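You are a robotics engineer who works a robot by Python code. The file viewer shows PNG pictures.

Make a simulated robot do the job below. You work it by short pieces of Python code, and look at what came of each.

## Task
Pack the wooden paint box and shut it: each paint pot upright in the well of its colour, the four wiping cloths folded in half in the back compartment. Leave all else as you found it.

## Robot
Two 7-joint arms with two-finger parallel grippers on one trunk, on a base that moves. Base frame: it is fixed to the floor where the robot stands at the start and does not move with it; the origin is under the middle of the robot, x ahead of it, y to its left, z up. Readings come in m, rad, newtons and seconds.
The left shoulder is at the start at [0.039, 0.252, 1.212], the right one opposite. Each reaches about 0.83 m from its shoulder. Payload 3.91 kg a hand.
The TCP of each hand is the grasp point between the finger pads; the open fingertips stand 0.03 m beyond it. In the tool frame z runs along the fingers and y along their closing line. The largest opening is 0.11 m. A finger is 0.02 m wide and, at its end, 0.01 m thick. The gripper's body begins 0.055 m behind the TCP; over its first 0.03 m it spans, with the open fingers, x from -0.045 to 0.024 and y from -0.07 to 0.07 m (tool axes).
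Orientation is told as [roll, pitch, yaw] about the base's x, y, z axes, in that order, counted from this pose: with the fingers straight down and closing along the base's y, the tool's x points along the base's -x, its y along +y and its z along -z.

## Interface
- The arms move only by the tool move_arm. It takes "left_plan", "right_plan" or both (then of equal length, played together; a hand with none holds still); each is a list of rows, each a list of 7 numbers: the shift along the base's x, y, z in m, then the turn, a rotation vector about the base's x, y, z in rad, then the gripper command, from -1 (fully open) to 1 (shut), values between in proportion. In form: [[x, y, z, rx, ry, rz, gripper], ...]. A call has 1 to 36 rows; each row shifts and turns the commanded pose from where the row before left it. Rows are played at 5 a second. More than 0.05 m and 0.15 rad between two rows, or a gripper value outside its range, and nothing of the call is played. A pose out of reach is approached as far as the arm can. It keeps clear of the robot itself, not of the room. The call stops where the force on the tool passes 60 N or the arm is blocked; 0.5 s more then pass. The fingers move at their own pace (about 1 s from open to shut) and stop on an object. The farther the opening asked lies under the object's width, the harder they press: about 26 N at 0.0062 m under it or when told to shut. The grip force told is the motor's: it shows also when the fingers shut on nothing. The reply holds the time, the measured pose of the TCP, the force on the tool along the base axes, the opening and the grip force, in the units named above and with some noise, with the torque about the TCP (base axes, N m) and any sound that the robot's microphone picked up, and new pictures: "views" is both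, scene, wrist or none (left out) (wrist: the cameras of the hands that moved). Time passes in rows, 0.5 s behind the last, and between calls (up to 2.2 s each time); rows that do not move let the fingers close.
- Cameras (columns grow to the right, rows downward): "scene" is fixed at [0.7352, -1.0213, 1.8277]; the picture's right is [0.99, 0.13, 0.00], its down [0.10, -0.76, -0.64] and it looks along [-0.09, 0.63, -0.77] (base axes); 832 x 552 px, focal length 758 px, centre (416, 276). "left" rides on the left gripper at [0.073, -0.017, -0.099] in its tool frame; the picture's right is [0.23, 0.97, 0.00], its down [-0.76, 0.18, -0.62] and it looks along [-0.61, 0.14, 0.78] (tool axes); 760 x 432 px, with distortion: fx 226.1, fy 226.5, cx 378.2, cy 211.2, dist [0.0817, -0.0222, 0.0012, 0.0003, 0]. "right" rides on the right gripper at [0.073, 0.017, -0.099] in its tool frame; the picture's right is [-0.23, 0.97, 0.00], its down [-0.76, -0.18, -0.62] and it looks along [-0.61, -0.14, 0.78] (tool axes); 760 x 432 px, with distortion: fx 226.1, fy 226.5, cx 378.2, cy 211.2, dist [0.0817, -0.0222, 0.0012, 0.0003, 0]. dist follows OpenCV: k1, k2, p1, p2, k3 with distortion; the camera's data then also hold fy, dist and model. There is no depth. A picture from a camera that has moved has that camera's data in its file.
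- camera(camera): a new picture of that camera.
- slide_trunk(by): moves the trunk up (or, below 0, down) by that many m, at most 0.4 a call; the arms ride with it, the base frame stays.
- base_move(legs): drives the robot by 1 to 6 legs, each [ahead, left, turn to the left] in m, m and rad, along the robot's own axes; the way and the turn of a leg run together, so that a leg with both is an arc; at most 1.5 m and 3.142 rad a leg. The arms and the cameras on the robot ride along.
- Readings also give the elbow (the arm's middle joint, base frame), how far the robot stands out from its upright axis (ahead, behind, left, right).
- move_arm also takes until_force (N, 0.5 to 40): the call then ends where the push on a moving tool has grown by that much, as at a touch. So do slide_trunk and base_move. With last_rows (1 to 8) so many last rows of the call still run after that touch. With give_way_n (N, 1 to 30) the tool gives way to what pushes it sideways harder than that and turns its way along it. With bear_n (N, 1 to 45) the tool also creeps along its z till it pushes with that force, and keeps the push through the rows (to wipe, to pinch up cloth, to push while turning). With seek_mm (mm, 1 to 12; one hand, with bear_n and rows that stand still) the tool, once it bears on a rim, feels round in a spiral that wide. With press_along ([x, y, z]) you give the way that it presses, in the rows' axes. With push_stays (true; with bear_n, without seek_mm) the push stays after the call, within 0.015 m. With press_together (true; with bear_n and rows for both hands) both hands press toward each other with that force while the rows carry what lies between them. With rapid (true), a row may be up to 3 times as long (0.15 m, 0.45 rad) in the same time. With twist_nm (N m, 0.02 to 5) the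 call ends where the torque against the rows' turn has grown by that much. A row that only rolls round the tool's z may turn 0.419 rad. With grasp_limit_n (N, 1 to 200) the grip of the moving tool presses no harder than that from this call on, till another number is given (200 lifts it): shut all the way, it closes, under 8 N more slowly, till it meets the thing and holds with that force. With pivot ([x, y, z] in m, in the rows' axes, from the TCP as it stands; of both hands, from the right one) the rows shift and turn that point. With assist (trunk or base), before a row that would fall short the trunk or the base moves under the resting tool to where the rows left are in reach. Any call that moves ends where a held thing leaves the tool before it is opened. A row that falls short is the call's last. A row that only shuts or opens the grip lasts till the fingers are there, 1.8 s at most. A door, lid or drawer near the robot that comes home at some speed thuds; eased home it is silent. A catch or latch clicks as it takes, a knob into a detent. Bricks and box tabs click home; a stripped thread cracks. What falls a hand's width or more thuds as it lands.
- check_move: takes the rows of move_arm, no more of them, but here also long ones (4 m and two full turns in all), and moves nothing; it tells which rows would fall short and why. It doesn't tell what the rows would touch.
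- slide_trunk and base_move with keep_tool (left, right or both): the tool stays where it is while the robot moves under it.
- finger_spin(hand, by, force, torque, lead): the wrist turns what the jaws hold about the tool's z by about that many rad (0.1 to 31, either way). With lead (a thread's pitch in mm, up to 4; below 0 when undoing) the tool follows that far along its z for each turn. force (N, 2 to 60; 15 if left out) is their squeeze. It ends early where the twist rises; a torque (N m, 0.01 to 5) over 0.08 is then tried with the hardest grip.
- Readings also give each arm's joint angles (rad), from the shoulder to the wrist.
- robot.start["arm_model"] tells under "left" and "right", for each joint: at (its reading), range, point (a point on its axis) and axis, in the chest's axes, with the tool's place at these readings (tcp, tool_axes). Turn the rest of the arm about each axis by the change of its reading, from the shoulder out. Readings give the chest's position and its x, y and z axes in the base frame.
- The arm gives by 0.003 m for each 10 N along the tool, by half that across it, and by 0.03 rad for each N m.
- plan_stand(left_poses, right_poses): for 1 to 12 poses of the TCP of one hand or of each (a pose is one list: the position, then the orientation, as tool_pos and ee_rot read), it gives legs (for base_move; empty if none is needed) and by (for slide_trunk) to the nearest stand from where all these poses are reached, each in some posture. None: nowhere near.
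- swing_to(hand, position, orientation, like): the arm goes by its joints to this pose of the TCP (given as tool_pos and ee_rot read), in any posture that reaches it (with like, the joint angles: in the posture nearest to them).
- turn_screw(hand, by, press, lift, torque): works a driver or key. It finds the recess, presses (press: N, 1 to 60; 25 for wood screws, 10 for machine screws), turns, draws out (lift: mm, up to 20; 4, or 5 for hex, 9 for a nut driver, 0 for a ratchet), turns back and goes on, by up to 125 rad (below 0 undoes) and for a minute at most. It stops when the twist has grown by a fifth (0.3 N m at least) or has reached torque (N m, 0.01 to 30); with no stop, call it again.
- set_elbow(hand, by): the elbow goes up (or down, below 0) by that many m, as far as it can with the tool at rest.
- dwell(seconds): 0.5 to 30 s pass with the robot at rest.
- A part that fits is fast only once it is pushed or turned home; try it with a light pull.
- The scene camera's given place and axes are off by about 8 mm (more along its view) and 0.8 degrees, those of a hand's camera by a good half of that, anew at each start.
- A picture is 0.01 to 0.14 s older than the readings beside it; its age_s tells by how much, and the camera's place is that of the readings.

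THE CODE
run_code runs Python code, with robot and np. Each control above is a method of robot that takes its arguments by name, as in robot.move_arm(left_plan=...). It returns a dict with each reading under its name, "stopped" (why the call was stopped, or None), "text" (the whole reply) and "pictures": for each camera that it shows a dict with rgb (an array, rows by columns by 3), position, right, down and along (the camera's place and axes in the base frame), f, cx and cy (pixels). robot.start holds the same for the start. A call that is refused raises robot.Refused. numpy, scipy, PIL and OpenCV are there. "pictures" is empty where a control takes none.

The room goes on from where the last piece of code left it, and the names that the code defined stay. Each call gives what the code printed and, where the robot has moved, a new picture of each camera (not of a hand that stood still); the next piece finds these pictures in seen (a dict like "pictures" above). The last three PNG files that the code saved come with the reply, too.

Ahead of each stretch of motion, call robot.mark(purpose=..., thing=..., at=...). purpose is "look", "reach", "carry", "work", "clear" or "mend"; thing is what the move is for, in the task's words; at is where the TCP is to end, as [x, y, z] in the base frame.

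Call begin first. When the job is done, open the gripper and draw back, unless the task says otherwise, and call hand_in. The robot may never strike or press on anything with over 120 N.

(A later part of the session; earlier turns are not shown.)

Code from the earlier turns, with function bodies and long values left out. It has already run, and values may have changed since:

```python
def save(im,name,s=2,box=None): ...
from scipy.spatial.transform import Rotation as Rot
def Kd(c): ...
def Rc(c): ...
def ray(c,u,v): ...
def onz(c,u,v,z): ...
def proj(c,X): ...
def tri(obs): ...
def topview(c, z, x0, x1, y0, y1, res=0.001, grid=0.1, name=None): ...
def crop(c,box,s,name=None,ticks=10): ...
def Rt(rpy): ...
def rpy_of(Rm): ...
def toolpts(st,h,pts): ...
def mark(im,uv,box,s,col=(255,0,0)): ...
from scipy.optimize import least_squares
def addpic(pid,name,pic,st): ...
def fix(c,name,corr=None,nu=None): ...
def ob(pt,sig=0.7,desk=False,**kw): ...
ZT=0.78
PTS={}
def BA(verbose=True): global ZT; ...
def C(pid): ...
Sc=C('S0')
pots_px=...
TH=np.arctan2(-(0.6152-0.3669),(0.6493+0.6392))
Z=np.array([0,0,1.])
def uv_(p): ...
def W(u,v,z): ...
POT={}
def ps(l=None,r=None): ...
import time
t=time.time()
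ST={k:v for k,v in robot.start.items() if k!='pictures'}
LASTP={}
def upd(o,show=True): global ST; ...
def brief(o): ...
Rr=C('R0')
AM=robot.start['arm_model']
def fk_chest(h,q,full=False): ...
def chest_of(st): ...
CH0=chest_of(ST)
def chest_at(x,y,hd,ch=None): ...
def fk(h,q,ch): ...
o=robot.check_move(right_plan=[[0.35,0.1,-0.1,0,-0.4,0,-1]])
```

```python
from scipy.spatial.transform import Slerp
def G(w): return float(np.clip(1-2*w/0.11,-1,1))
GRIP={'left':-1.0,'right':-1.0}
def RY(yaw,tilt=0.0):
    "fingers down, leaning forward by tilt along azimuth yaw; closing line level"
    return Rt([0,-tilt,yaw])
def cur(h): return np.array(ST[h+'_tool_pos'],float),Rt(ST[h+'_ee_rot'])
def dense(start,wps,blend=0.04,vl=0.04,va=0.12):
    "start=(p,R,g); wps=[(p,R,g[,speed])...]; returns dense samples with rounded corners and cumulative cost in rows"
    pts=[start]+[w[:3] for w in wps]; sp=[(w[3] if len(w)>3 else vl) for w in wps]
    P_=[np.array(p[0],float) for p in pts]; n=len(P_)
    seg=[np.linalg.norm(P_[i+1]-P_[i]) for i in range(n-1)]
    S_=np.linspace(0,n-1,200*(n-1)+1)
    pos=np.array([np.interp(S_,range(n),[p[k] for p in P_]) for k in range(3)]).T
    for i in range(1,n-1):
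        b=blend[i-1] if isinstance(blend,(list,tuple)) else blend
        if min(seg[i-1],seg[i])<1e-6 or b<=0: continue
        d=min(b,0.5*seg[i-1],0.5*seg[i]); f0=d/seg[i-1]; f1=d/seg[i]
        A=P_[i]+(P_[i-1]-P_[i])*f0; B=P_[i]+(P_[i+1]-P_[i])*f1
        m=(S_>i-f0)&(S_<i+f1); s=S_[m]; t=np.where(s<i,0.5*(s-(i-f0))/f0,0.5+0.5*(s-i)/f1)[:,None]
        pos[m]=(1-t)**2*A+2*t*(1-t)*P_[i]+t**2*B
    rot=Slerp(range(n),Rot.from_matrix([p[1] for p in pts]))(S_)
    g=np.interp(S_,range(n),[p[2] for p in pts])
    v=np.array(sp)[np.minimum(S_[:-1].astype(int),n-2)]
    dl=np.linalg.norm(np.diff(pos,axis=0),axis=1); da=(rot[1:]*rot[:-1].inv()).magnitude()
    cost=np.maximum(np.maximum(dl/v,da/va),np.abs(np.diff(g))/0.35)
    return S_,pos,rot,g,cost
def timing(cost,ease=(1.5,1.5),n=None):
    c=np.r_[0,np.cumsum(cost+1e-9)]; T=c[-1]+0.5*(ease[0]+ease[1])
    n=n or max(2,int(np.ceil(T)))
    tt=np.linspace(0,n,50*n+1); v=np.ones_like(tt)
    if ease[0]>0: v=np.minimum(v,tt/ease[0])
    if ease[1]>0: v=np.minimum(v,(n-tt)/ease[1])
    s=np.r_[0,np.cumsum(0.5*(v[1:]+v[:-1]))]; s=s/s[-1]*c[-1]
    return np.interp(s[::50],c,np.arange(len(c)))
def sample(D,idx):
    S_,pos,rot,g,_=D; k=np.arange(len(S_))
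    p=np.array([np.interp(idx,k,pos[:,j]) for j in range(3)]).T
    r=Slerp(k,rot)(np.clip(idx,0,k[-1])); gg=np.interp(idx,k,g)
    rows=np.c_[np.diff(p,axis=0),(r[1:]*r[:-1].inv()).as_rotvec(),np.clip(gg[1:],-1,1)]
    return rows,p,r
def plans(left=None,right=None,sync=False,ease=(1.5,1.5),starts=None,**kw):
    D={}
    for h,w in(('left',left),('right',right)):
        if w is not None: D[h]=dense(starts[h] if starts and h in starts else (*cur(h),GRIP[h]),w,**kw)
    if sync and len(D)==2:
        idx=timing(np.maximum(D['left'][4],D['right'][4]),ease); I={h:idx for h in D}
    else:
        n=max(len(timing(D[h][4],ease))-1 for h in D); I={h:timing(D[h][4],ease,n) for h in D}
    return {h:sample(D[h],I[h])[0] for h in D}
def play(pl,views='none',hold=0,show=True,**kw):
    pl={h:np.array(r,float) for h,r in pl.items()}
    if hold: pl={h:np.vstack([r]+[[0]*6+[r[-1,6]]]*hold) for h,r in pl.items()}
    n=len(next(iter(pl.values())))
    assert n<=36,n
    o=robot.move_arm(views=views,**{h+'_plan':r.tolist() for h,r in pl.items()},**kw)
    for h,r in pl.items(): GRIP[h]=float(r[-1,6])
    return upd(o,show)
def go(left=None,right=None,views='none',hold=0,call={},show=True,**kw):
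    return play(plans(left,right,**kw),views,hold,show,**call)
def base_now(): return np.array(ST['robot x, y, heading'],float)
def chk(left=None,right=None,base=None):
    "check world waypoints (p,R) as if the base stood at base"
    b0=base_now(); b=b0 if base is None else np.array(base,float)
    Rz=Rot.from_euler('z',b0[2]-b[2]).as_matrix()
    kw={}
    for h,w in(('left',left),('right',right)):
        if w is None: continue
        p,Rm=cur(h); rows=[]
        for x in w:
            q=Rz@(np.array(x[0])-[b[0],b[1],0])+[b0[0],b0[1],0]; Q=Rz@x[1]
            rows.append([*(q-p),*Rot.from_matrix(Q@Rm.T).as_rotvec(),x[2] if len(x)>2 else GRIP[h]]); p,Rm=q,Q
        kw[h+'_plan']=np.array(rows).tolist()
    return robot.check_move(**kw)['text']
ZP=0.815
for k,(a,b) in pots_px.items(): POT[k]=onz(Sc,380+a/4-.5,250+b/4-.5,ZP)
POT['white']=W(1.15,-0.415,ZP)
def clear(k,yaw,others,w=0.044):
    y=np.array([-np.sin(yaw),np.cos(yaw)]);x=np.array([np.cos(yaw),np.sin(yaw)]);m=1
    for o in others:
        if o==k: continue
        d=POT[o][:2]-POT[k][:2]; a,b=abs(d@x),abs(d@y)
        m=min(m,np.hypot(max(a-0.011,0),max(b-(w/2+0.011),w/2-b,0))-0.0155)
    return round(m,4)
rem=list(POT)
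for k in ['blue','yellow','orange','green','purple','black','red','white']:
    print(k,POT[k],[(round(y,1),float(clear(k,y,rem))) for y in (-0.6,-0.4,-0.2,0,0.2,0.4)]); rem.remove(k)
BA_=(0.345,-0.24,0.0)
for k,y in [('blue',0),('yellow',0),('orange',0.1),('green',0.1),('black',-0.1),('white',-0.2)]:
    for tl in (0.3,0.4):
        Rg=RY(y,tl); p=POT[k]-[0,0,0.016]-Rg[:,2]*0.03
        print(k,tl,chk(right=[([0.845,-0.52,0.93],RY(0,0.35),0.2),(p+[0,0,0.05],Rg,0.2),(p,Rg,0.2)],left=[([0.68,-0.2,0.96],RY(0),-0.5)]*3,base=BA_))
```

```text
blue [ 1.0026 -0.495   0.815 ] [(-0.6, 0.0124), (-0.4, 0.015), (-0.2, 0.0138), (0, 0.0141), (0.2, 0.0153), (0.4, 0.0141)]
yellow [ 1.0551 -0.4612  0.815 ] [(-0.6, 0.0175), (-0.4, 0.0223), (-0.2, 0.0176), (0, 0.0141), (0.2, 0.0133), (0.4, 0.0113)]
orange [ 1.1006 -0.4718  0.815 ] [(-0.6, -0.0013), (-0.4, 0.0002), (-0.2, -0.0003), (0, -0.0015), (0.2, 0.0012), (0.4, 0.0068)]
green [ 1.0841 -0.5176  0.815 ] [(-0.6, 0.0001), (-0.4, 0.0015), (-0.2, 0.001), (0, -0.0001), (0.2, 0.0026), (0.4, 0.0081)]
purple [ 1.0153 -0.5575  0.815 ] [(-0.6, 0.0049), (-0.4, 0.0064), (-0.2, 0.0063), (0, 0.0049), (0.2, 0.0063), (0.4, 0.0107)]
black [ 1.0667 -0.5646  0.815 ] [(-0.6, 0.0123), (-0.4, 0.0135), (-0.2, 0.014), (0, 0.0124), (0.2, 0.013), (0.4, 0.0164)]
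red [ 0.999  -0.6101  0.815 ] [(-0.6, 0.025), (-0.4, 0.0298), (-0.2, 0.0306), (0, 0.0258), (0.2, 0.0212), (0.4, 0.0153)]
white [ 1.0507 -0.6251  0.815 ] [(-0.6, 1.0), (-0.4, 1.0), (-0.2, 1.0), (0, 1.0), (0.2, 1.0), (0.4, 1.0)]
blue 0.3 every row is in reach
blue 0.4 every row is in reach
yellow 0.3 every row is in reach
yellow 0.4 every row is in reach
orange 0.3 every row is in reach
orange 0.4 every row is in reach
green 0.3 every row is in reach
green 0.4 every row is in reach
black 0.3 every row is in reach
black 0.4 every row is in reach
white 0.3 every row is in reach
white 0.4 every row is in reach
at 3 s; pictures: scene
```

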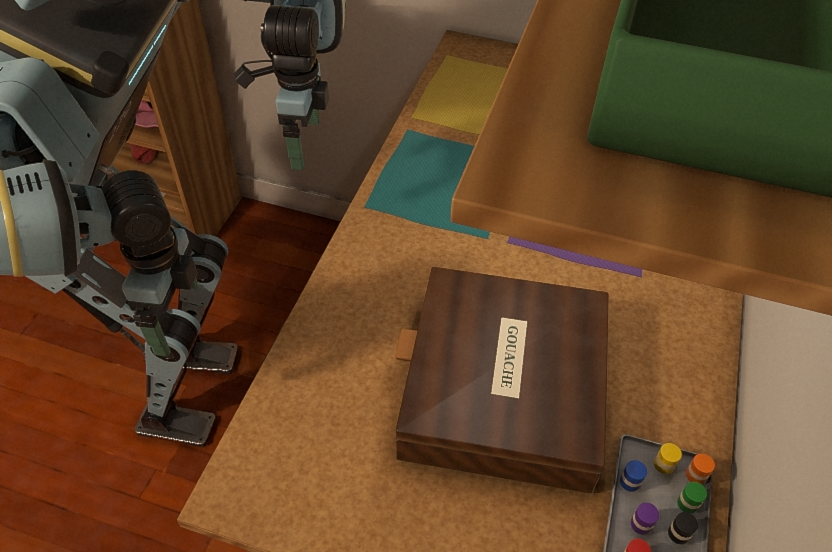

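```python
BY=np.radians(-3.0); BX=np.array([np.cos(BY),np.sin(BY),0]); BYv=np.array([-np.sin(BY),np.cos(BY),0])
BC=np.array([0.8112,-0.3551,0])
def B(a,b,z): return BC+a*BX+b*BYv+z*Z
def b_(p): d=np.array(p)-BC; return np.array([d@BX,d@BYv,p[2]])
print('tab',b_(PTS['tab_l']),b_(PTS['tab_r']))
HINGE=(0.1455,0.836); TABP=(-0.162,0.850)
def tabpt(th):
    a,z=TABP[0]-HINGE[0],TABP[1]-HINGE[1]
    return B(HINGE[0]+a*np.cos(th)+z*np.sin(th),0,HINGE[1]-a*np.sin(th)+z*np.cos(th))
for base in [(0.345,-0.24,0),(0.335,-0.24,0),(0.335,-0.25,0.08)]:
    print(base)
    for k,y in [('orange',0.45),('green',0.45)]:
      for tl in (0.3,0.4):
        Rg=RY(y,tl); p=POT[k]-[0,0,0.016]-Rg[:,2]*0.03
        print(k,tl,chk(right=[([0.845,-0.52,0.93],RY(0,0.35),0.2),(p+[0,0,0.06],Rg,0.2),(p,Rg,0.2)],left=[([0.68,-0.15,0.96],RY(0),-0.5)]*3,base=base))
    for t0,t1 in((0,0.9),(0.25,0.9)):
        w=[([0.68,-0.15,0.96],RY(0))]
        for th in np.radians([0,20,40,60,80,100,112]):
            Rg=RY(BY,t0+(t1-t0)*th/np.radians(112)); w.append((tabpt(th)-0.022*Rg[:,2],Rg))
        print('lid',t0,chk(left=w,right=[([0.85,-0.66,0.93],RY(0,0.3))]*len(w),base=base))
    for tl in (0,0.3):
        w=[([0.845,-0.52,0.93],RY(0,tl))]+[(B(a,b,0.84),RY(0,tl)) for a,b in[(-0.04,-0.11),(-0.11,-0.11),(-0.11,0.11),(-0.04,0.11)]]
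        print('wells',tl,chk(right=w,left=[([0.66,0.05,0.98],RY(0))]*len(w),base=base))
    w=[([0.845,-0.52,0.93],RY(0,0.3))]+[(B(a,-0.235,0.826),RY(0,0.3)) for a in(0.1,0.04,-0.02,-0.08,-0.14)]
    print('stage',chk(right=w,base=base))
```

```text
tab [-0.1724  0.0253  0.8534] [-0.1704 -0.0304  0.8539]
(0.345, -0.24, 0)
orange 0.3 right hand would fall short: row 2, 3 (row 2: joint 7 at its end (1 is at the shoulder); short by 0.039 m and 0.07 rad; another posture of the arm reaches the last pose; with assist the robot looks for a place from which the rows are in reach)
orange 0.4 right hand would fall short: row 2, 3 (row 2: joint 1, 2 at its end (1 is at the shoulder); short by 0.04 m and 0.07 rad; another posture of the arm reaches the last pose; with assist the robot looks for a place from which the rows are in reach)
green 0.3 right hand would fall short: row 2, 3 (row 2: joint 7 at its end (1 is at the shoulder); short by 0.04 m and 0.07 rad; another posture of the arm reaches the last pose; with assist the robot looks for a place from which the rows are in reach)
green 0.4 right hand would fall short: row 2, 3 (row 2: joint 7 at its end (1 is at the shoulder); short by 0.032 m and 0.07 rad; another posture of the arm reaches the last pose; with assist the robot looks for a place from which the rows are in reach)
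lid 0 left hand would fall short: row 7, 8 (row 7: the arm would meet the robot's body; short by 0.086 m and 0.122 rad; no clear posture reaches the last pose from here; it does with the base 0.1 m ahead and 0.0 to the left; it does with the tool turned by [-0.017, -0.524, 0.0] rad about the base axes; with assist the robot looks for a place from which the rows are in reach)
lid 0.25 left hand would fall short: row 3, 7, 8 (row 3: the arm would meet the robot's body; short by 0.004 m and 0.0 rad; no clear posture reaches the last pose from here; it does with the base 0.1 m ahead and 0.0 to the left; it does with the tool turned by [-0.017, -0.524, 0.0] rad about the base axes; with assist the robot looks for a place from which the rows are in reach)
wells 0 every row is in reach
wells 0.3 right hand would fall short: row 3, 4, 5 (row 3: joint 4 at its end (1 is at the shoulder); short by 0.017 m and 0.0 rad; the last pose is in reach with the trunk moved by 0.05 m; with assist the robot looks for a place from which the rows are in reach)
stage right hand would fall short: row 6 (row 6: joint 4 at its end (1 is at the shoulder); short by 0.031 m and 0.0 rad; the last pose is in reach with the trunk moved by 0.05 m; with assist the robot looks for a place from which the rows are in reach)
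(0.335, -0.24, 0)
orange 0.3 right hand would fall short: row 2, 3 (row 2: joint 7 at its end (1 is at the shoulder); short by 0.044 m and 0.087 rad; another posture of the arm reaches the last pose; with assist the robot looks for a place from which the rows are in reach)
orange 0.4 right hand would fall short: row 2, 3 (row 2: joint 2 at its end (1 is at the shoulder); short by 0.05 m and 0.087 rad; another posture of the arm reaches the last pose; with assist the robot looks for a place from which the rows are in reach)
green 0.3 right hand would fall short: row 2, 3 (row 2: joint 2, 7 at its end (1 is at the shoulder); short by 0.046 m and 0.087 rad; another posture of the arm reaches the last pose; with assist the robot looks for a place from which the rows are in reach)
green 0.4 right hand would fall short: row 2, 3 (row 2: joint 7 at its end (1 is at the shoulder); short by 0.038 m and 0.07 rad; another posture of the arm reaches the last pose; with assist the robot looks for a place from which the rows are in reach)
lid 0 left hand would fall short: row 7, 8 (row 7: the arm would meet the robot's body; short by 0.1 m and 0.157 rad; no clear posture reaches the last pose from here; it does with the base 0.1 m ahead and 0.0 to the left; it does with the tool turned by [-0.244, -0.367, -0.297] rad about the base axes; with assist the robot looks for a place from which the rows are in reach)
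lid 0.25 left hand would fall short: row 7, 8 (row 7: the arm would meet the robot's body; short by 0.079 m and 0.087 rad; no clear posture reaches the last pose from here; it does with the base 0.1 m ahead and 0.0 to the left; it does with the tool turned by [-0.244, -0.367, -0.297] rad about the base axes; with assist the robot looks for a place from which the rows are in reach)
wells 0 every row is in reach
wells 0.3 right hand would fall short: row 3, 4, 5 (row 3: joint 4 at its end (1 is at the shoulder); short by 0.007 m and 0.0 rad; the last pose is in reach with the trunk moved by 0.05 m; with assist the robot looks for a place from which the rows are in reach)
stage right hand would fall short: row 6 (row 6: joint 4 at its end (1 is at the shoulder); short by 0.021 m and 0.0 rad; the last pose is in reach with the trunk moved by 0.05 m; with assist the robot looks for a place from which the rows are in reach)
(0.335, -0.25, 0.08)
orange 0.3 right hand would fall short: row 2, 3 (row 2: joint 2, 7 at its end (1 is at the shoulder); short by 0.029 m and 0.052 rad; another posture of the arm reaches the last pose; with assist the robot looks for a place from which the rows are in reach)
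orange 0.4 right hand would fall short: row 2, 3 (row 2: joint 2, 7 at its end (1 is at the shoulder); short by 0.02 m and 0.035 rad; another posture of the arm reaches the last pose; with assist the robot looks for a place from which the rows are in reach)
green 0.3 right hand would fall short: row 2, 3 (row 2: joint 7 at its end (1 is at the shoulder); short by 0.032 m and 0.07 rad; another posture of the arm reaches the last pose; with assist the robot looks for a place from which the rows are in reach)
green 0.4 right hand would fall short: row 2, 3 (row 2: joint 7 at its end (1 is at the shoulder); short by 0.023 m and 0.052 rad; another posture of the arm reaches the last pose; with assist the robot looks for a place from which the rows are in reach)
lid 0 left hand would fall short: row 6, 7, 8 (row 6: the arm would meet the robot's body; short by 0.056 m and 0.087 rad; no clear posture reaches the last pose from here; it does with the base 0.071 m ahead and -0.071 to the left; with assist the robot looks for a place from which the rows are in reach)
lid 0.25 left hand would fall short: row 6, 7, 8 (row 6: the arm would meet the robot's body; short by 0.055 m and 0.052 rad; no clear posture reaches the last pose from here; it does with the base 0.071 m ahead and -0.071 to the left; with assist the robot looks for a place from which the rows are in reach)
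wells 0 every row is in reach
wells 0.3 right hand would fall short: row 3, 4, 5 (row 3: joint 4 at its end (1 is at the shoulder); short by 0.026 m and 0.0 rad; the last pose is in reach with the trunk moved by 0.05 m; with assist the robot looks for a place from which the rows are in reach)
stage right hand would fall short: row 6 (row 6: joint 4 at its end (1 is at the shoulder); short by 0.041 m and 0.0 rad; the last pose is in reach with the trunk moved by 0.05 m; with assist the robot looks for a place from which the rows are in reach)
at 3 s; pictures: scene
```

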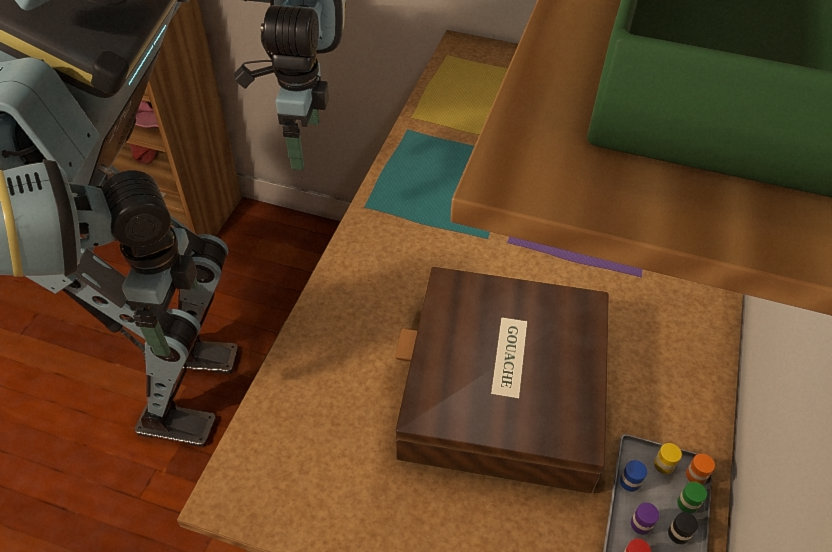

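```python
FL=np.diag([-1.,-1,1])
def RF(yaw,tilt=0.0): return RY(yaw,tilt)@FL   # camera on the far side
pre=[([0.76,-0.58,0.96],RY(-1.5,0),0.2),([0.845,-0.52,0.93],RF(0.2,0.15),0.2)]
for base in [(0.345,-0.24,0),(0.335,-0.27,0.0),(0.33,-0.31,0.0)]:
    print(base,uv_(np.array(base[:2])))
    for k,y,tl in [('orange',0.45,0.3),('orange',0.45,0.45),('green',0.45,0.3),('blue',0.2,0.1),('yellow',0.2,0.3),('black',0.4,0.3),('white',0,0.3)]:
        Rg=RF(y,tl); p=POT[k]-[0,0,0.016]-Rg[:,2]*0.03
        print(k,tl,chk(right=pre+[(p+[0,0,0.06],Rg,0.2),(p,Rg,0.2)],left=[([0.68,-0.15,0.96],RY(0),-0.5)]*4,base=base)[:170])
    for t0,t1 in((0.1,1.2),(0.1,1.4)):
        w=[([0.68,-0.15,0.96],RY(0))]
        for th in np.radians([0,20,40,60,80,100,112]):
            Rg=RY(BY,t0+(t1-t0)*min(1,th/np.radians(90))); w.append((tabpt(th)-0.018*Rg[:,2],Rg))
        print('lid',t1,chk(left=w,right=[([0.85,-0.66,0.93],RY(0,0.3))]*len(w),base=base)[:170])
    for yw,tl in ((0,0),(0.45,0.3),(0.8,0.3)):
        w=pre+[(B(a,b,0.84),RF(yw,tl)) for a,b in[(-0.04,-0.11),(-0.11,-0.11),(-0.11,0.11),(-0.04,0.11)]]
        print('wells',yw,tl,chk(right=w,left=[([0.66,0.05,0.98],RY(0))]*len(w),base=base)[:170])
    w=pre+[(B(a,-0.235,0.826),RF(0.4,0.3)) for a in(0.1,0.04,-0.02,-0.08,-0.14)]
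    print('stage',chk(right=w,base=base)[:170])
```

```text
(0.345, -0.24, 0) [ 0.3842 -0.1704]
orange 0.3 every row is in reach
orange 0.45 every row is in reach
green 0.3 every row is in reach
blue 0.1 every row is in reach
yellow 0.3 every row is in reach
black 0.3 every row is in reach
white 0.3 every row is in reach
lid 1.2 left hand would fall short: row 8 (row 8: the arm would meet the robot's body; short by 0.032 m and 0.0 rad; no clear posture reaches the last pose from here; it does wit
lid 1.4 left hand would fall short: row 4, 5, 6, 8 (row 4: the arm would meet the robot's body; short by 0.105 m and 0.297 rad; another posture of the arm reaches the last pose; 
wells 0 0 right hand would fall short: row 5, 6 (row 5: joint 1, 2 at its end (1 is at the shoulder); short by 0.103 m and 0.0 rad; the last pose is in reach with the trunk moved b
wells 0.45 0.3 right hand would fall short: row 4, 5, 6 (row 4: joint 4 at its end (1 is at the shoulder); short by 0.014 m and 0.0 rad; the last pose is in reach with the trunk moved b
wells 0.8 0.3 right hand would fall short: row 5, 6 (row 5: joint 1, 2 at its end (1 is at the shoulder); short by 0.067 m and 0.0 rad; the last pose is in reach with the trunk moved b
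stage right hand would fall short: row 7 (row 7: joint 4 at its end (1 is at the shoulder); short by 0.017 m and 0.0 rad; the last pose is in reach with the trunk moved by 0.05
(0.335, -0.27, 0.0) [ 0.38   -0.2017]
orange 0.3 every row is in reach
orange 0.45 every row is in reach
green 0.3 every row is in reach
blue 0.1 every row is in reach
yellow 0.3 every row is in reach
black 0.3 every row is in reach
white 0.3 every row is in reach
lid 1.2 every row is in reach
lid 1.4 every row is in reach
wells 0 0 right hand would fall short: row 5, 6 (row 5: joint 1, 2 at its end (1 is at the shoulder); short by 0.133 m and 0.0 rad; the last pose is in reach with the trunk moved b
wells 0.45 0.3 right hand would fall short: row 5, 6 (row 5: joint 1, 2 at its end (1 is at the shoulder); short by 0.113 m and 0.0 rad; the last pose is in reach with the trunk moved b
wells 0.8 0.3 right hand would fall short: row 5, 6 (row 5: joint 1, 2 at its end (1 is at the shoulder); short by 0.096 m and 0.0 rad; the last pose is in reach with the trunk moved b
stage right hand would fall short: row 7 (row 7: joint 4 at its end (1 is at the shoulder); short by 0.021 m and 0.0 rad; the last pose is in reach with the trunk moved by 0.05
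(0.33, -0.31, 0.0) [ 0.3827 -0.242 ]
orange 0.3 right hand would fall short: row 4 (row 4: the arm is stretched; short by 0.059 m and 0.0 rad; the last pose is in reach with the trunk moved by -0.05 m; with assist the 
orange 0.45 every row is in reach
green 0.3 every row is in reach
blue 0.1 every row is in reach
yellow 0.3 every row is in reach
black 0.3 every row is in reach
white 0.3 every row is in reach
lid 1.2 every row is in reach
lid 1.4 every row is in reach
wells 0 0 right hand would fall short: row 5, 6 (row 5: joint 1, 2 at its end (1 is at the shoulder); short by 0.173 m and 0.0 rad; the last pose is in reach with the trunk moved b
wells 0.45 0.3 right hand would fall short: row 5, 6 (row 5: joint 1, 2 at its end (1 is at the shoulder); short by 0.153 m and 0.0 rad; the last pose is in reach with the trunk moved b
wells 0.8 0.3 right hand would fall short: row 5, 6 (row 5: joint 1, 2 at its end (1 is at the shoulder); short by 0.135 m and 0.0 rad; the last pose is in reach with the trunk moved b
stage right hand would fall short: row 7 (row 7: joint 4 at its end (1 is at the shoulder); short by 0.027 m and 0.0 rad; the last pose is in reach with the trunk moved by 0.05
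at 3 s; pictures: scene
```

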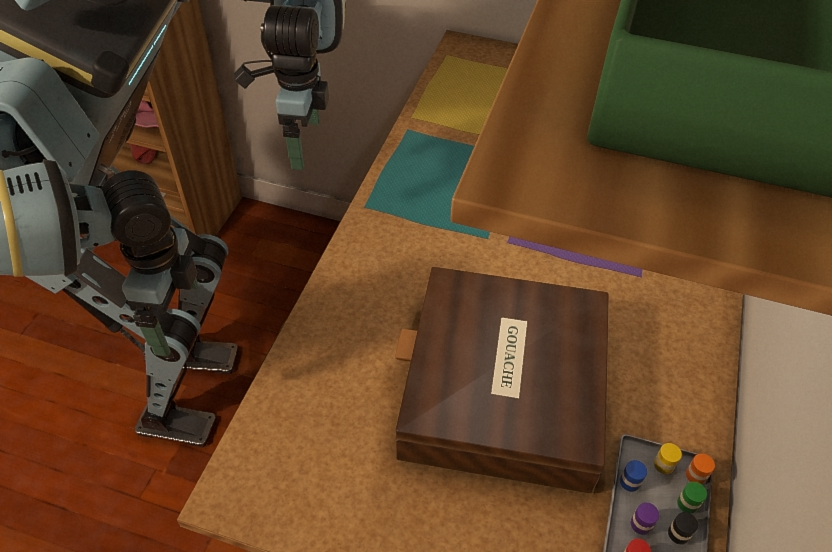

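```python
def ik(h,p,Rm,ch,q0,qn=None,it=80,elb=None):
    rg=np.array(AM[h]['range']); q=np.array(q0,float); qn=np.array(q0 if qn is None else qn,float)
    def f(q):
        a,b,J=fk(h,q,ch); r=[*(a-p)*100,*Rot.from_matrix(b@Rm.T).as_rotvec()*30,*((q-qn)*0.05)]
        if elb is not None: r.append((J[3][0][2]-elb)*5)
        return np.array(r)
    s=least_squares(f,np.clip(q,rg[:,0]+0.03,rg[:,1]-0.03),bounds=(rg[:,0]+0.02,rg[:,1]-0.02),max_nfev=it)
    a,b,J=fk(h,s.x,ch); return s.x,np.linalg.norm(a-p),J
pp=np.array([0.50,-0.265,0.95]); RR=RF(0.2,0.15)
q0=np.array(ST['right_joint angles'])
for eb in (1.02,1.06,1.10):
    q,e,J=ik('right',pp,RR,CH0,[1.6,0.7,-1.3,1.5,-1.5,1.4,0.3],elb=eb); print(eb,q,e,J[3][0])
qs,e,J=ik('right',pp,RR,CH0,[1.6,0.7,-1.3,1.5,-1.5,1.4,0.3],elb=1.08)
for t in np.linspace(0,1,9):
    a,b,J=fk('right',q0+(qs-q0)*t,CH0); print(round(t,2),a,b[:,2],J[3][0])
```

```text
1.02 [ 1.6395  0.8638 -0.8926  1.9717 -1.83    1.8688  0.7413] 9.53869912388388e-07 [ 0.2894 -0.4899  1.0204]
1.06 [ 1.8257  0.9358 -1.1397  1.9717 -1.7368  1.726   0.7729] 8.542589673107683e-07 [ 0.2854 -0.5038  1.0601]
1.1 [ 2.0414  0.9738 -1.4126  1.9717 -1.6529  1.5875  0.7902] 8.732969595538632e-07 [ 0.2818 -0.5106  1.0997]
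0.0 [ 0.328  -0.4133  0.9794] [ 0.0067  0.0016 -0.9999] [ 0.0628 -0.5589  1.2363]
0.12 [ 0.3403 -0.4192  0.967 ] [ 0.0413  0.068  -0.9968] [ 0.0609 -0.574   1.1932]
0.25 [ 0.3567 -0.4159  0.9528] [ 0.0643  0.1263 -0.9898] [ 0.0712 -0.5828  1.1515]
0.38 [ 0.3773 -0.4038  0.9397] [ 0.0766  0.1712 -0.9822] [ 0.0927 -0.5852  1.1147]
0.5 [ 0.4011 -0.3839  0.9302] [ 0.0809  0.197  -0.977 ] [ 0.1236 -0.5813  1.0857]
0.62 [ 0.4267 -0.3579  0.9258] [ 0.0824  0.1985 -0.9766] [ 0.1613 -0.5713  1.0667]
0.75 [ 0.4525 -0.3279  0.9276] [ 0.0885  0.1719 -0.9811] [ 0.2028 -0.5554  1.0592]
0.88 [ 0.4772 -0.2962  0.9357] [ 0.1073  0.1154 -0.9874] [ 0.2446 -0.5341  1.0638]
1.0 [ 0.5   -0.265  0.95 ] [ 0.1464  0.0297 -0.9887] [ 0.2836 -0.508   1.0799]
at 3 s; pictures: none, as the robot has not moved
```

```python
robot.mark(purpose='reach',thing='blue paint pot',at=[1.0,-0.495,0.83])
o=upd(robot.swing_to(hand='right',position=pp.tolist(),orientation=rpy_of(RR).tolist(),like=qs.tolist()))
for base in [(0.335,-0.27,0.0),(0.345,-0.26,0)]:
    print(base,uv_(np.array(base[:2])))
    for k,y,tl in [('orange',0.45,0.35),('green',0.45,0.3),('blue',0.2,0.1),('white',0,0.3)]:
        Rg=RF(y,tl); p=POT[k]-[0,0,0.016]-Rg[:,2]*0.03
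        print(k,tl,chk(right=[(p+[0,0,0.06],Rg,0.2),(p,Rg,0.2),(p+[0,0,0.06],Rg,0.2),(B(-0.05,-0.235,0.83),Rg)],left=[([0.668,-0.30,0.99],RY(0),-0.5)]*4,base=base)[:170])
    for yw,tl in ((0,0),(0.45,0.3),(0.8,0.3)):
        w=[(B(a,b,0.84),RF(yw,tl)) for a,b in[(-0.04,-0.11),(-0.11,-0.11),(-0.11,0.11),(-0.04,0.11)]]
        print('wells',yw,tl,chk(right=w,left=[([0.66,0.05,0.98],RY(0))]*len(w),base=base)[:170])
```

```text
t 7.8 stopped None
  left [0.4324, -0.0312, 0.9887] [0.0, 0.007, 0.004] F [0.1, 0.3, 0.1] open 0.11 0.0 q [2.026, 0.12, -1.278, 1.705, -1.587, 1.862, -1.562] el [0.4039, 0.263, 1.091]
  right [0.5, -0.2654, 0.9505] [-0.003, 0.15, -2.944] F [0.1, 0.0, -0.1] open 0.11 0.1 q [1.887, 0.951, -1.208, 1.972, -1.707, 1.691, 0.782] el [0.2838, -0.5061, 1.0699]
(0.335, -0.27, 0.0) [ 0.38   -0.2017]
orange 0.35 every row is in reach
green 0.3 every row is in reach
blue 0.1 every row is in reach
white 0.3 every row is in reach
wells 0 0 every row is in reach
wells 0.45 0.3 every row is in reach
wells 0.8 0.3 every row is in reach
(0.345, -0.26, 0) [ 0.388 -0.19 ]
orange 0.35 every row is in reach
green 0.3 every row is in reach
blue 0.1 every row is in reach
white 0.3 every row is in reach
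wells 0 0 every row is in reach
wells 0.45 0.3 right hand would fall short: row 2 (row 2: joint 4 at its end (1 is at the shoulder); short by 0.012 m and 0.0 rad; the last pose is in reach with the trunk moved by 0.05
wells 0.8 0.3 every row is in reach
at 8 s; pictures: scene, right
```

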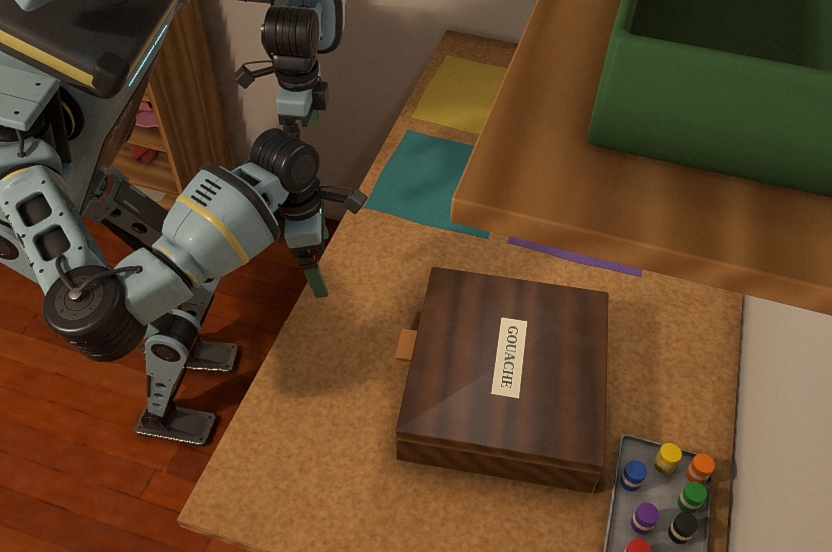

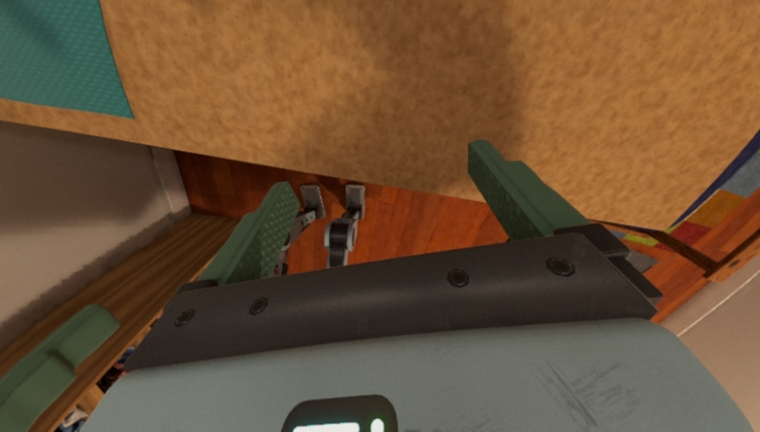

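```python
def snap(pid,name,pic=None):
    pic=pic or robot.camera(camera=name)['pictures'][name]
    addpic(pid,name,pic,ST); return pic
snap('R1','right',seen['right']); snap('S1','scene',seen['scene'])
def legs_to(x,y,hd=None):
    b=base_now(); c,s=np.cos(b[2]),np.sin(b[2]); d=np.array([x,y])-b[:2]
    return [float(c*d[0]+s*d[1]),float(-s*d[0]+c*d[1]),0.0]
robot.mark(purpose='reach',thing='blue paint pot',at=[1.0,-0.495,0.83])
o=upd(robot.base_move(legs=[legs_to(0.235,-0.268)])); print(o['text'])
```

```text
t 11.0 stopped None
  left [0.6673, -0.2988, 0.9888] [0.0, 0.007, 0.004] F [0.2, 0.2, 0.3] open 0.11 0.1 q [2.026, 0.12, -1.278, 1.705, -1.587, 1.862, -1.562] el [0.6389, -0.0039, 1.0909]
  right [0.7345, -0.5329, 0.9498] [-0.003, 0.15, -2.944] F [0.0, 0.0, 0.1] open 0.11 0.1 q [1.885, 0.949, -1.208, 1.97, -1.709, 1.691, 0.778] el [0.5181, -0.7741, 1.07]
time: 11.0
left_tool_pos: [0.6673, -0.2988, 0.9888]
left_ee_rot: [0.0, 0.007, 0.004]
left_force: [0.2, 0.2, 0.3]
left_moment: [-0.02, 0.03, -0.01]
left_opening: 0.11
left_grasp_force: 0.1
left_joint angles: [2.026, 0.12, -1.278, 1.705, -1.587, 1.862, -1.562]
left_elbow: [0.6389, -0.0039, 1.0909]
right_tool_pos: [0.7345, -0.5329, 0.9498]
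right_ee_rot: [-0.003, 0.15, -2.944]
right_force: [0.0, 0.0, 0.1]
right_moment: [-0.01, 0.0, 0.0]
right_opening: 0.11
right_grasp_force: 0.1
right_joint angles: [1.885, 0.949, -1.208, 1.97, -1.709, 1.691, 0.778]
right_elbow: [0.5181, -0.7741, 1.07]
trunk travel left (down, up): [-0.367, 0.147]
robot x, y, heading: [0.2369, -0.2692, 0.001]
stands out: [0.58, 0.3, 0.32, 0.58]
chest position: [0.2878, -0.2669, 1.1124]
chest axes: [[0.8696, -0.0012, -0.4938], [0.0014, 1.0, 0.0002], [0.4938, -0.0008, 0.8696]]
at 11 s; pictures: scene, right, left
```

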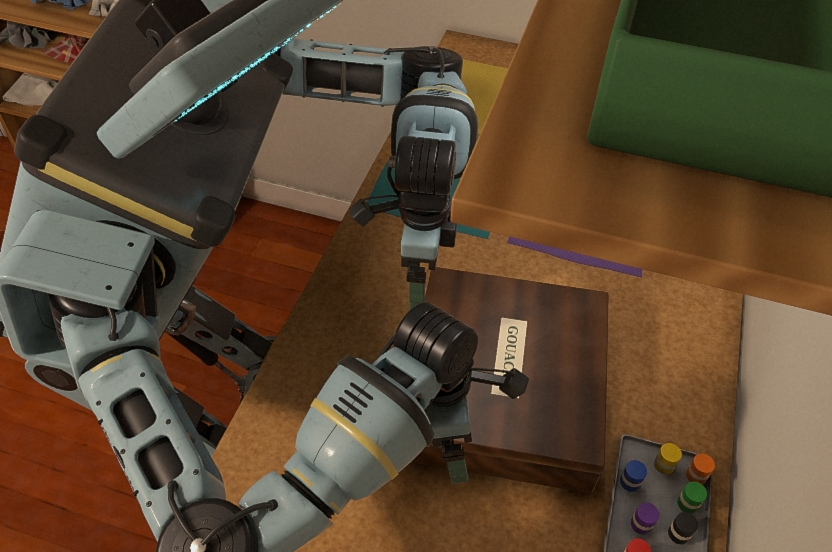

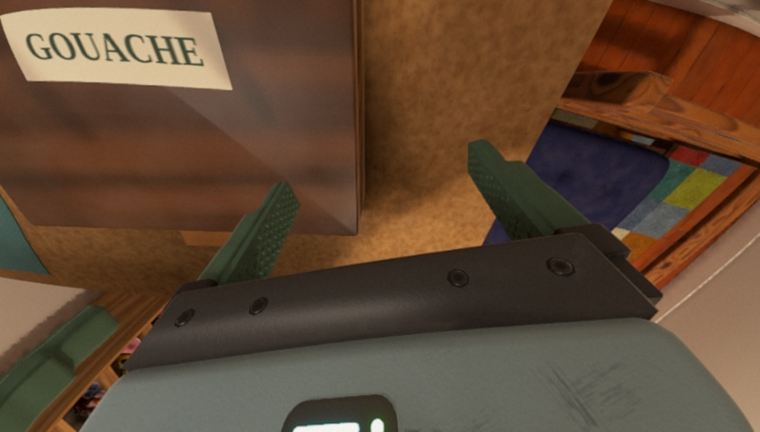

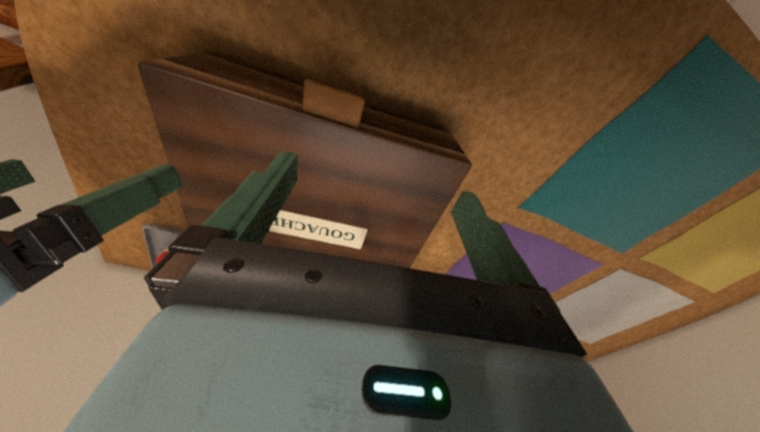

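```python
snap('R2','right',seen['right']); snap('L2','left',seen['left']); snap('S2','scene',seen['scene'])
crop(seen['left'],(120,30,500,290),4,'a.png')
crop(seen['right'],(0,0,400,290),4,'b.png')
crop(seen['left'],(430,20,760,370),4,'c.png')
```

```text
at 11 s; pictures: a.png, b.png, c.png
```

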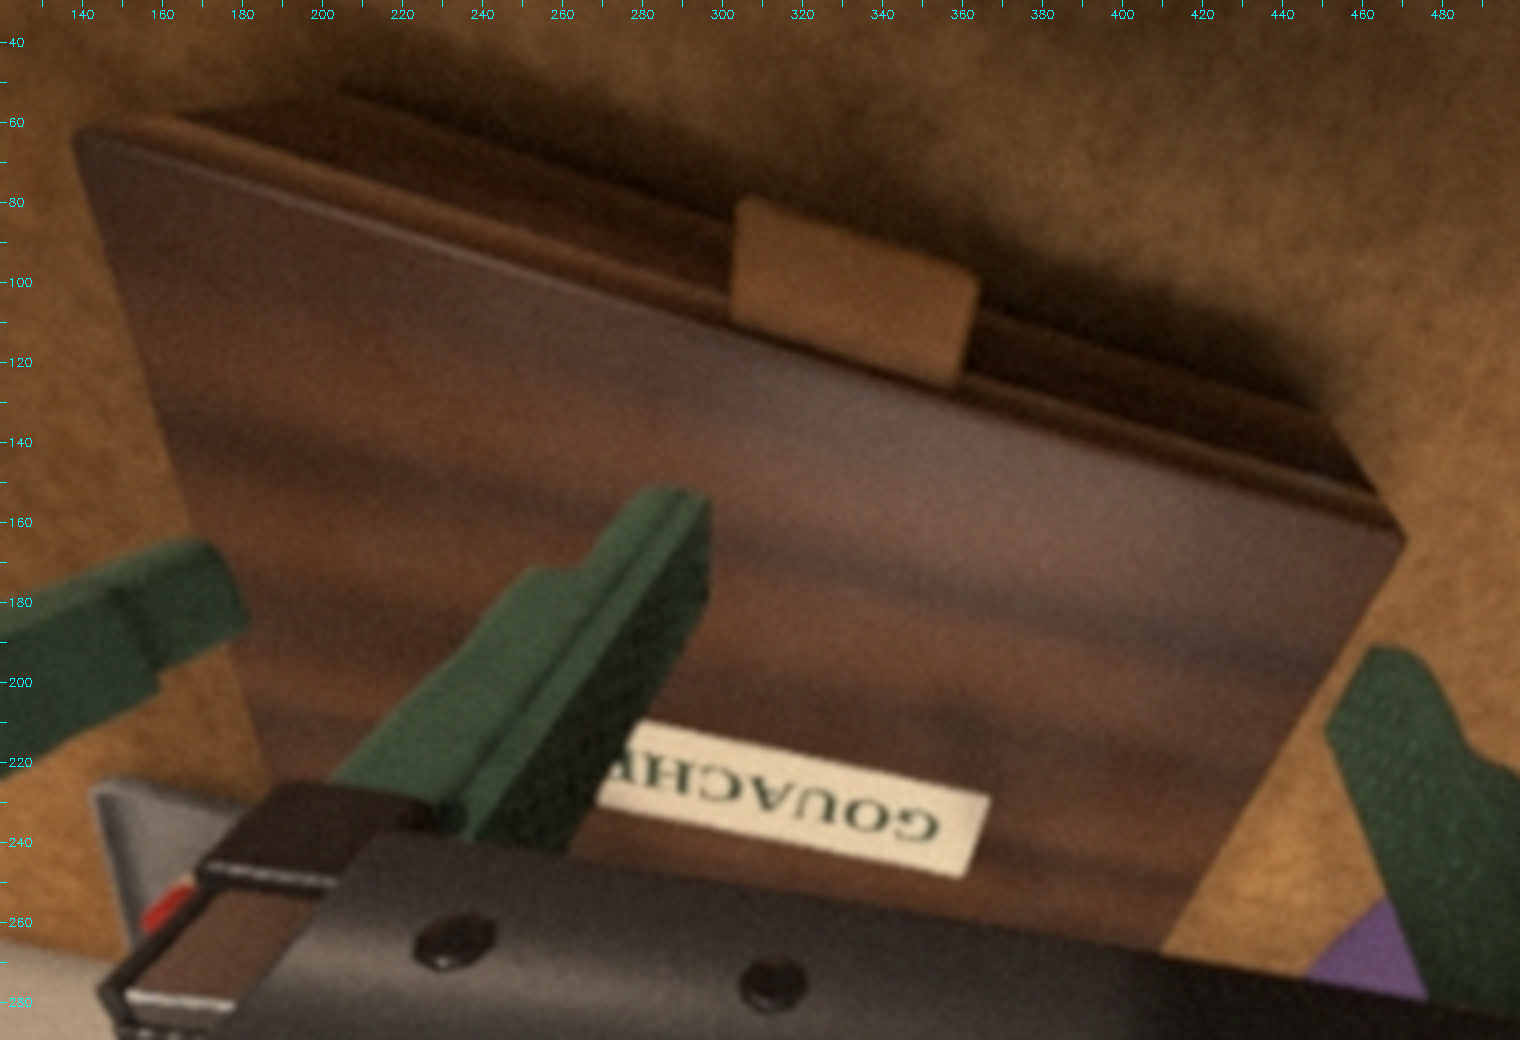

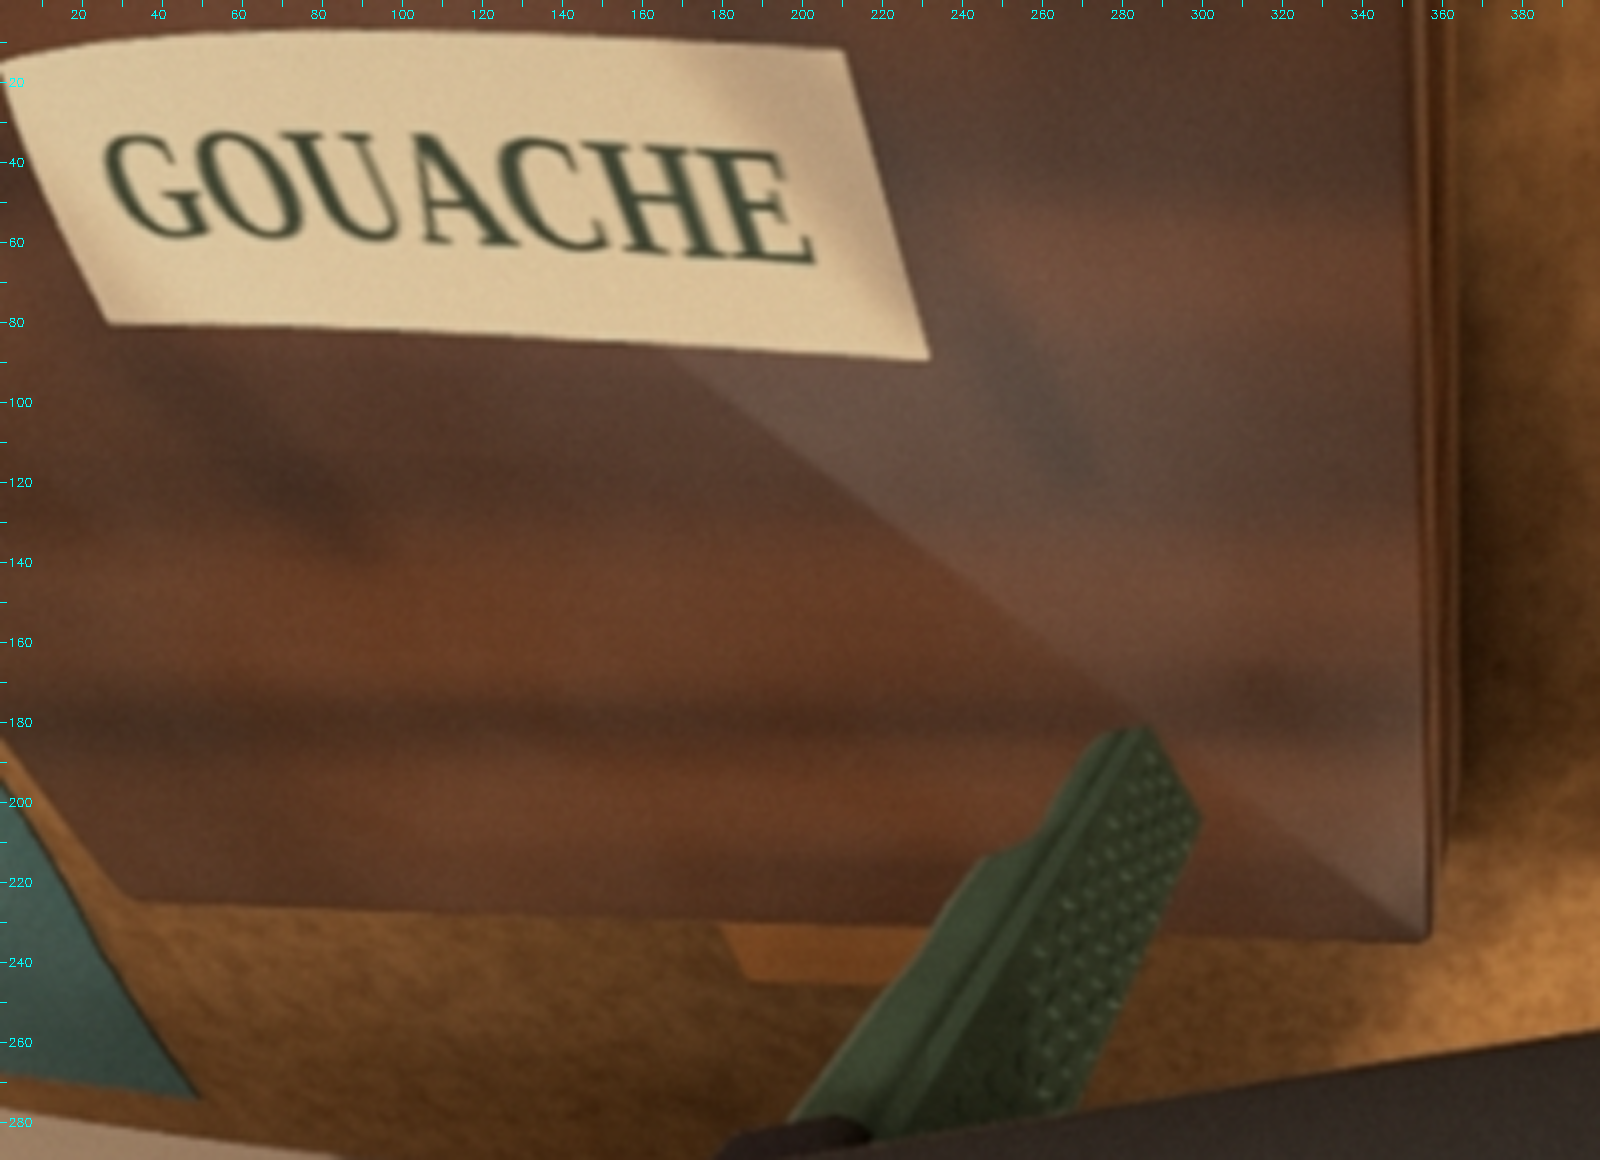

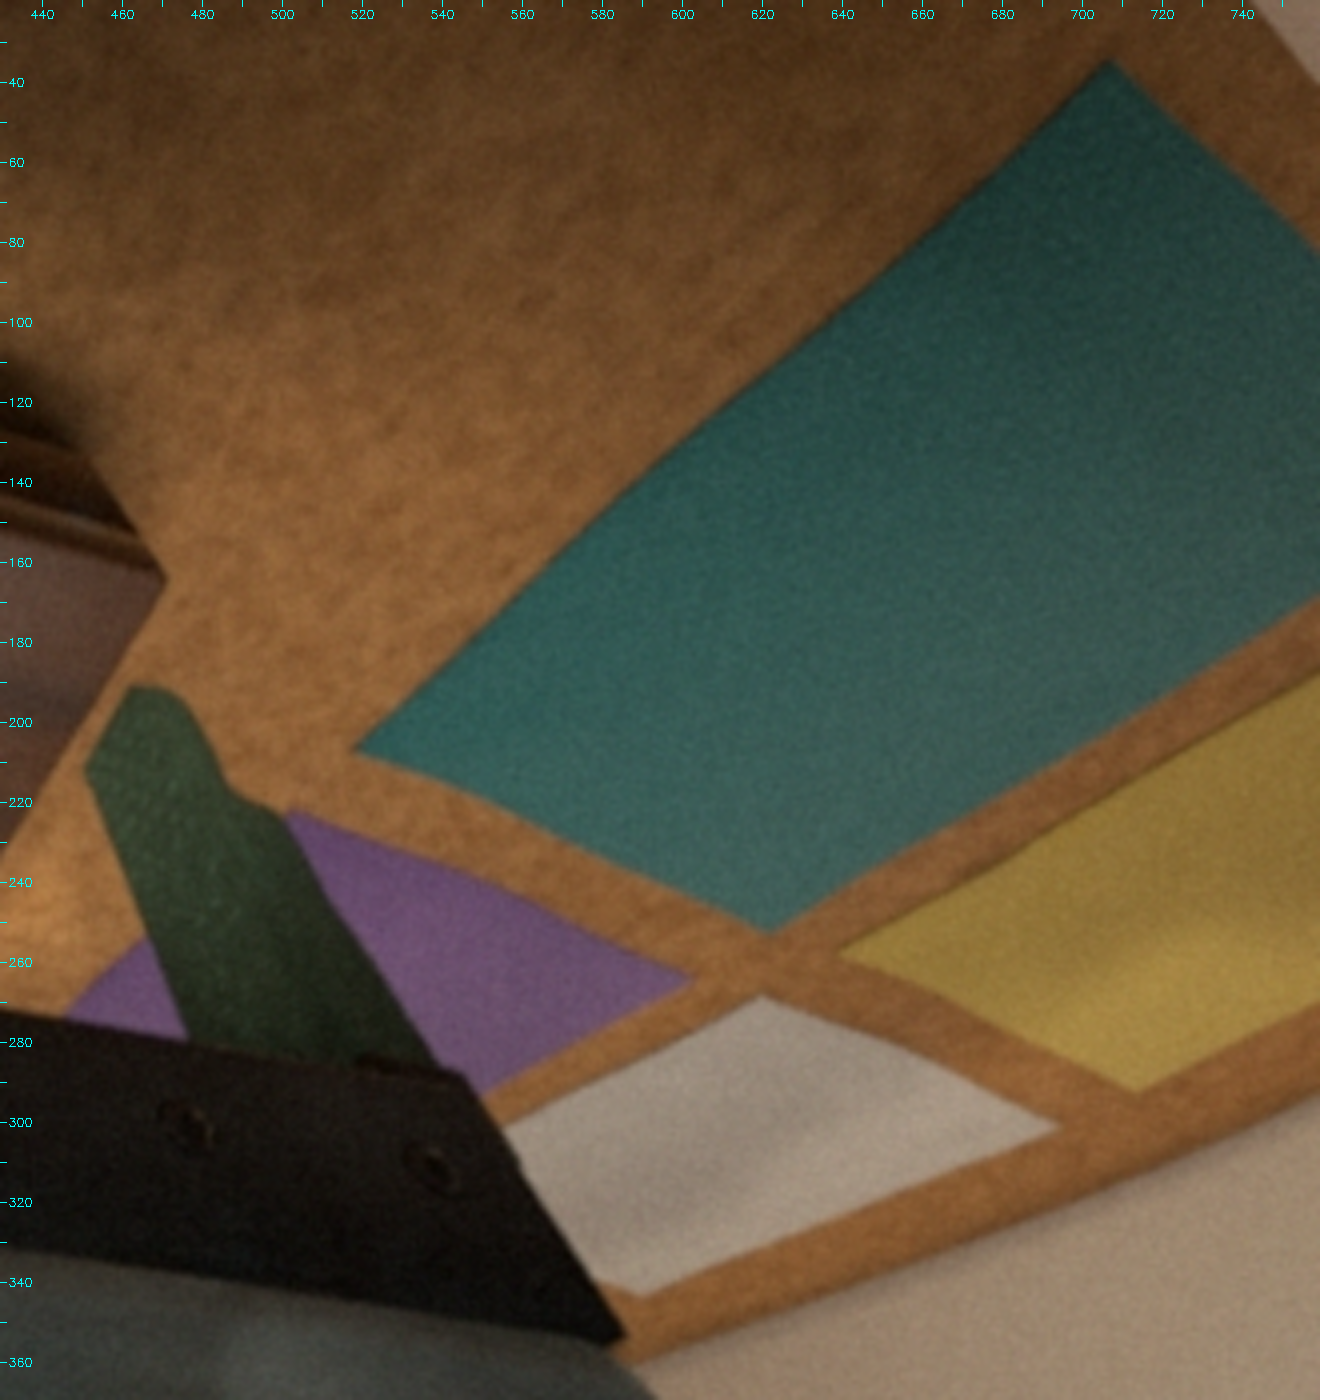

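```python
ob('box_tfr',1,S0=(396,429.5),L2=(137.5,63.3),R2=(357.3,235))
ob('box_tfl',1,S0=(431.25,267),L2=(471.5,164.5),R2=(32.3,224.8))
ob('tab_r',1,L2=(303.3,80.7)); ob('tab_l',1,L2=(364.5,99.5),R2=(186.5,244.8))
ob('tab_rr',1,L2=(302.3,108.5),L0=(91.5,233.5)); ob('tab_lr',1,L2=(358.5,126),L0=(139,241))
ob('lab_fl',0.7,S0=(500.75,317),L2=(367.3,228.5),R2=(26.3,80.5)); ob('lab_bl',0.7,S0=(526.5,320.75),L2=(360.5,249.3))
ob('lab_fr',0.7,R2=(232.3,89.8)); ob('lab_br',0.7,R2=(210.5,11.8))
ob('teal_fr',1,L2=(707,33.8),R2=(50.3,274.8),R1=(133.5,118.5)); ob('tc_fr',1.5,R1=(668,229))
ob('teal_br',1,True,L2=(517.5,207),S0=(488.5,238)); ob('teal_bl',1.2,True,L2=(622,253.3),R0=(733.5,278)); ob('pur_fl',1.2,True,L2=(603.7,264.5),R0=(719.5,290))
BA()
Sc=C('S0')
for nm,p in [('yel_br',(638.5,258.3)),('yel_bl',(714,293)),('wh_fr',(620,268.3)),('wh_fl',(695.3,301)),('wh_bl',(590.3,343.8))]:
    print(nm,onz(C('L2'),*p,ZT),uv_(onz(C('L2'),*p,ZT)))
for k,(a,b) in pots_px.items(): POT[k]=onz(Sc,380+a/4-.5,250+b/4-.5,ZT+0.039); print(k,POT[k])
```

```text
cost 26.222090303403714 ZT 0.7781746995687475
{'scene': array([ 0.0067,  0.0139, -0.0006,  0.0061,  0.0003,  0.0078]), 'left': array([-0.0036, -0.0079, -0.0084,  0.0011, -0.0054, -0.0061]), 'right': array([-0.0005,  0.0048, -0.0003, -0.    ,  0.0006,  0.0056])}
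('S0', '[-0.01, 0.055, 0.03]', array([-1.0785,  1.3275]))
('S0', '[0.01, -0.064, 0.03]', array([ 1.2065, -0.2685]))
('S0', '[-0.01, -0.064, 0.03]', array([1.2568, 0.3417]))
('L0', '[-0.01, -0.055, 0.03]', array([0.1847, 1.3284]))
('L0', '[0.01, 0.055, 0.03]', array([ 0.8681, -1.2223]))
('R0', '[-0.01, 0.055, 0.03]', array([-0.0454,  1.7976]))
box_bfr [ 0.6583 -0.5048  0.7786]
box_tbr [ 0.9447 -0.5196  0.867 ]
box_tfl [ 0.6739 -0.1978  0.8669]
box_tfr [ 0.6583 -0.5048  0.866 ]
lab_bl [ 0.8337 -0.2892  0.8681]
lab_br [ 0.8257 -0.4304  0.8677]
lab_fl [ 0.7931 -0.287   0.8678]
lab_fr [ 0.7853 -0.4276  0.8669]
pur_fl [0.8537 0.2042 0.7783]
tab_l [ 0.6402 -0.3215  0.8562]
tab_lr [ 0.6649 -0.3227  0.8589]
tab_r [ 0.6389 -0.3775  0.8564]
tab_rr [ 0.6625 -0.3775  0.8584]
tc_fl [0.6157 0.6457 0.7782]
tc_fr [ 0.3669 -0.6384  0.7778]
teal_bl [0.8167 0.2092 0.778 ]
teal_br [ 0.7646 -0.0379  0.7781]
teal_fl [0.5714 0.2557 0.7782]
teal_fr [0.5196 0.0118 0.7783]
yel_fl [0.6269 0.5405 0.7783]
yel_fr [0.5762 0.2989 0.778 ]
{'L0': array([-0.0012, -0.0023, -0.0007,  0.0003, -0.0006,  0.0011]), 'R0': array([-0.0024,  0.0015,  0.0025, -0.001 , -0.0004,  0.0003]), 'R1': array([-0.0017, -0.0008, -0.0005,  0.0007, -0.0007, -0.0006]), 'R2': array([-0.0008, -0.0005, -0.0002,  0.0011,  0.0013, -0.0042]), 'L2': array([-0.0006, -0.0014, -0.0026, -0.0007, -0.0005,  0.0014])}
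yel_br [0.8213 0.2487 0.7782] [0.7594 0.3996]
yel_bl [0.8743 0.4981 0.7782] [0.7643 0.6545]
wh_fr [0.8549 0.242  0.7782] [0.7937 0.3994]
wh_fl [0.9086 0.4903 0.7782] [0.7994 0.6533]
wh_bl [1.1566 0.4413 0.7782] [1.0522 0.6522]
yellow [ 1.0538 -0.4613  0.8172]
orange [ 1.0993 -0.4719  0.8172]
blue [ 1.0013 -0.495   0.8172]
green [ 1.0827 -0.5177  0.8172]
purple [ 1.014  -0.5574  0.8172]
black [ 1.0653 -0.5646  0.8172]
red [ 0.9977 -0.61    0.8172]
at 11 s; pictures: none, as the robot has not moved
```

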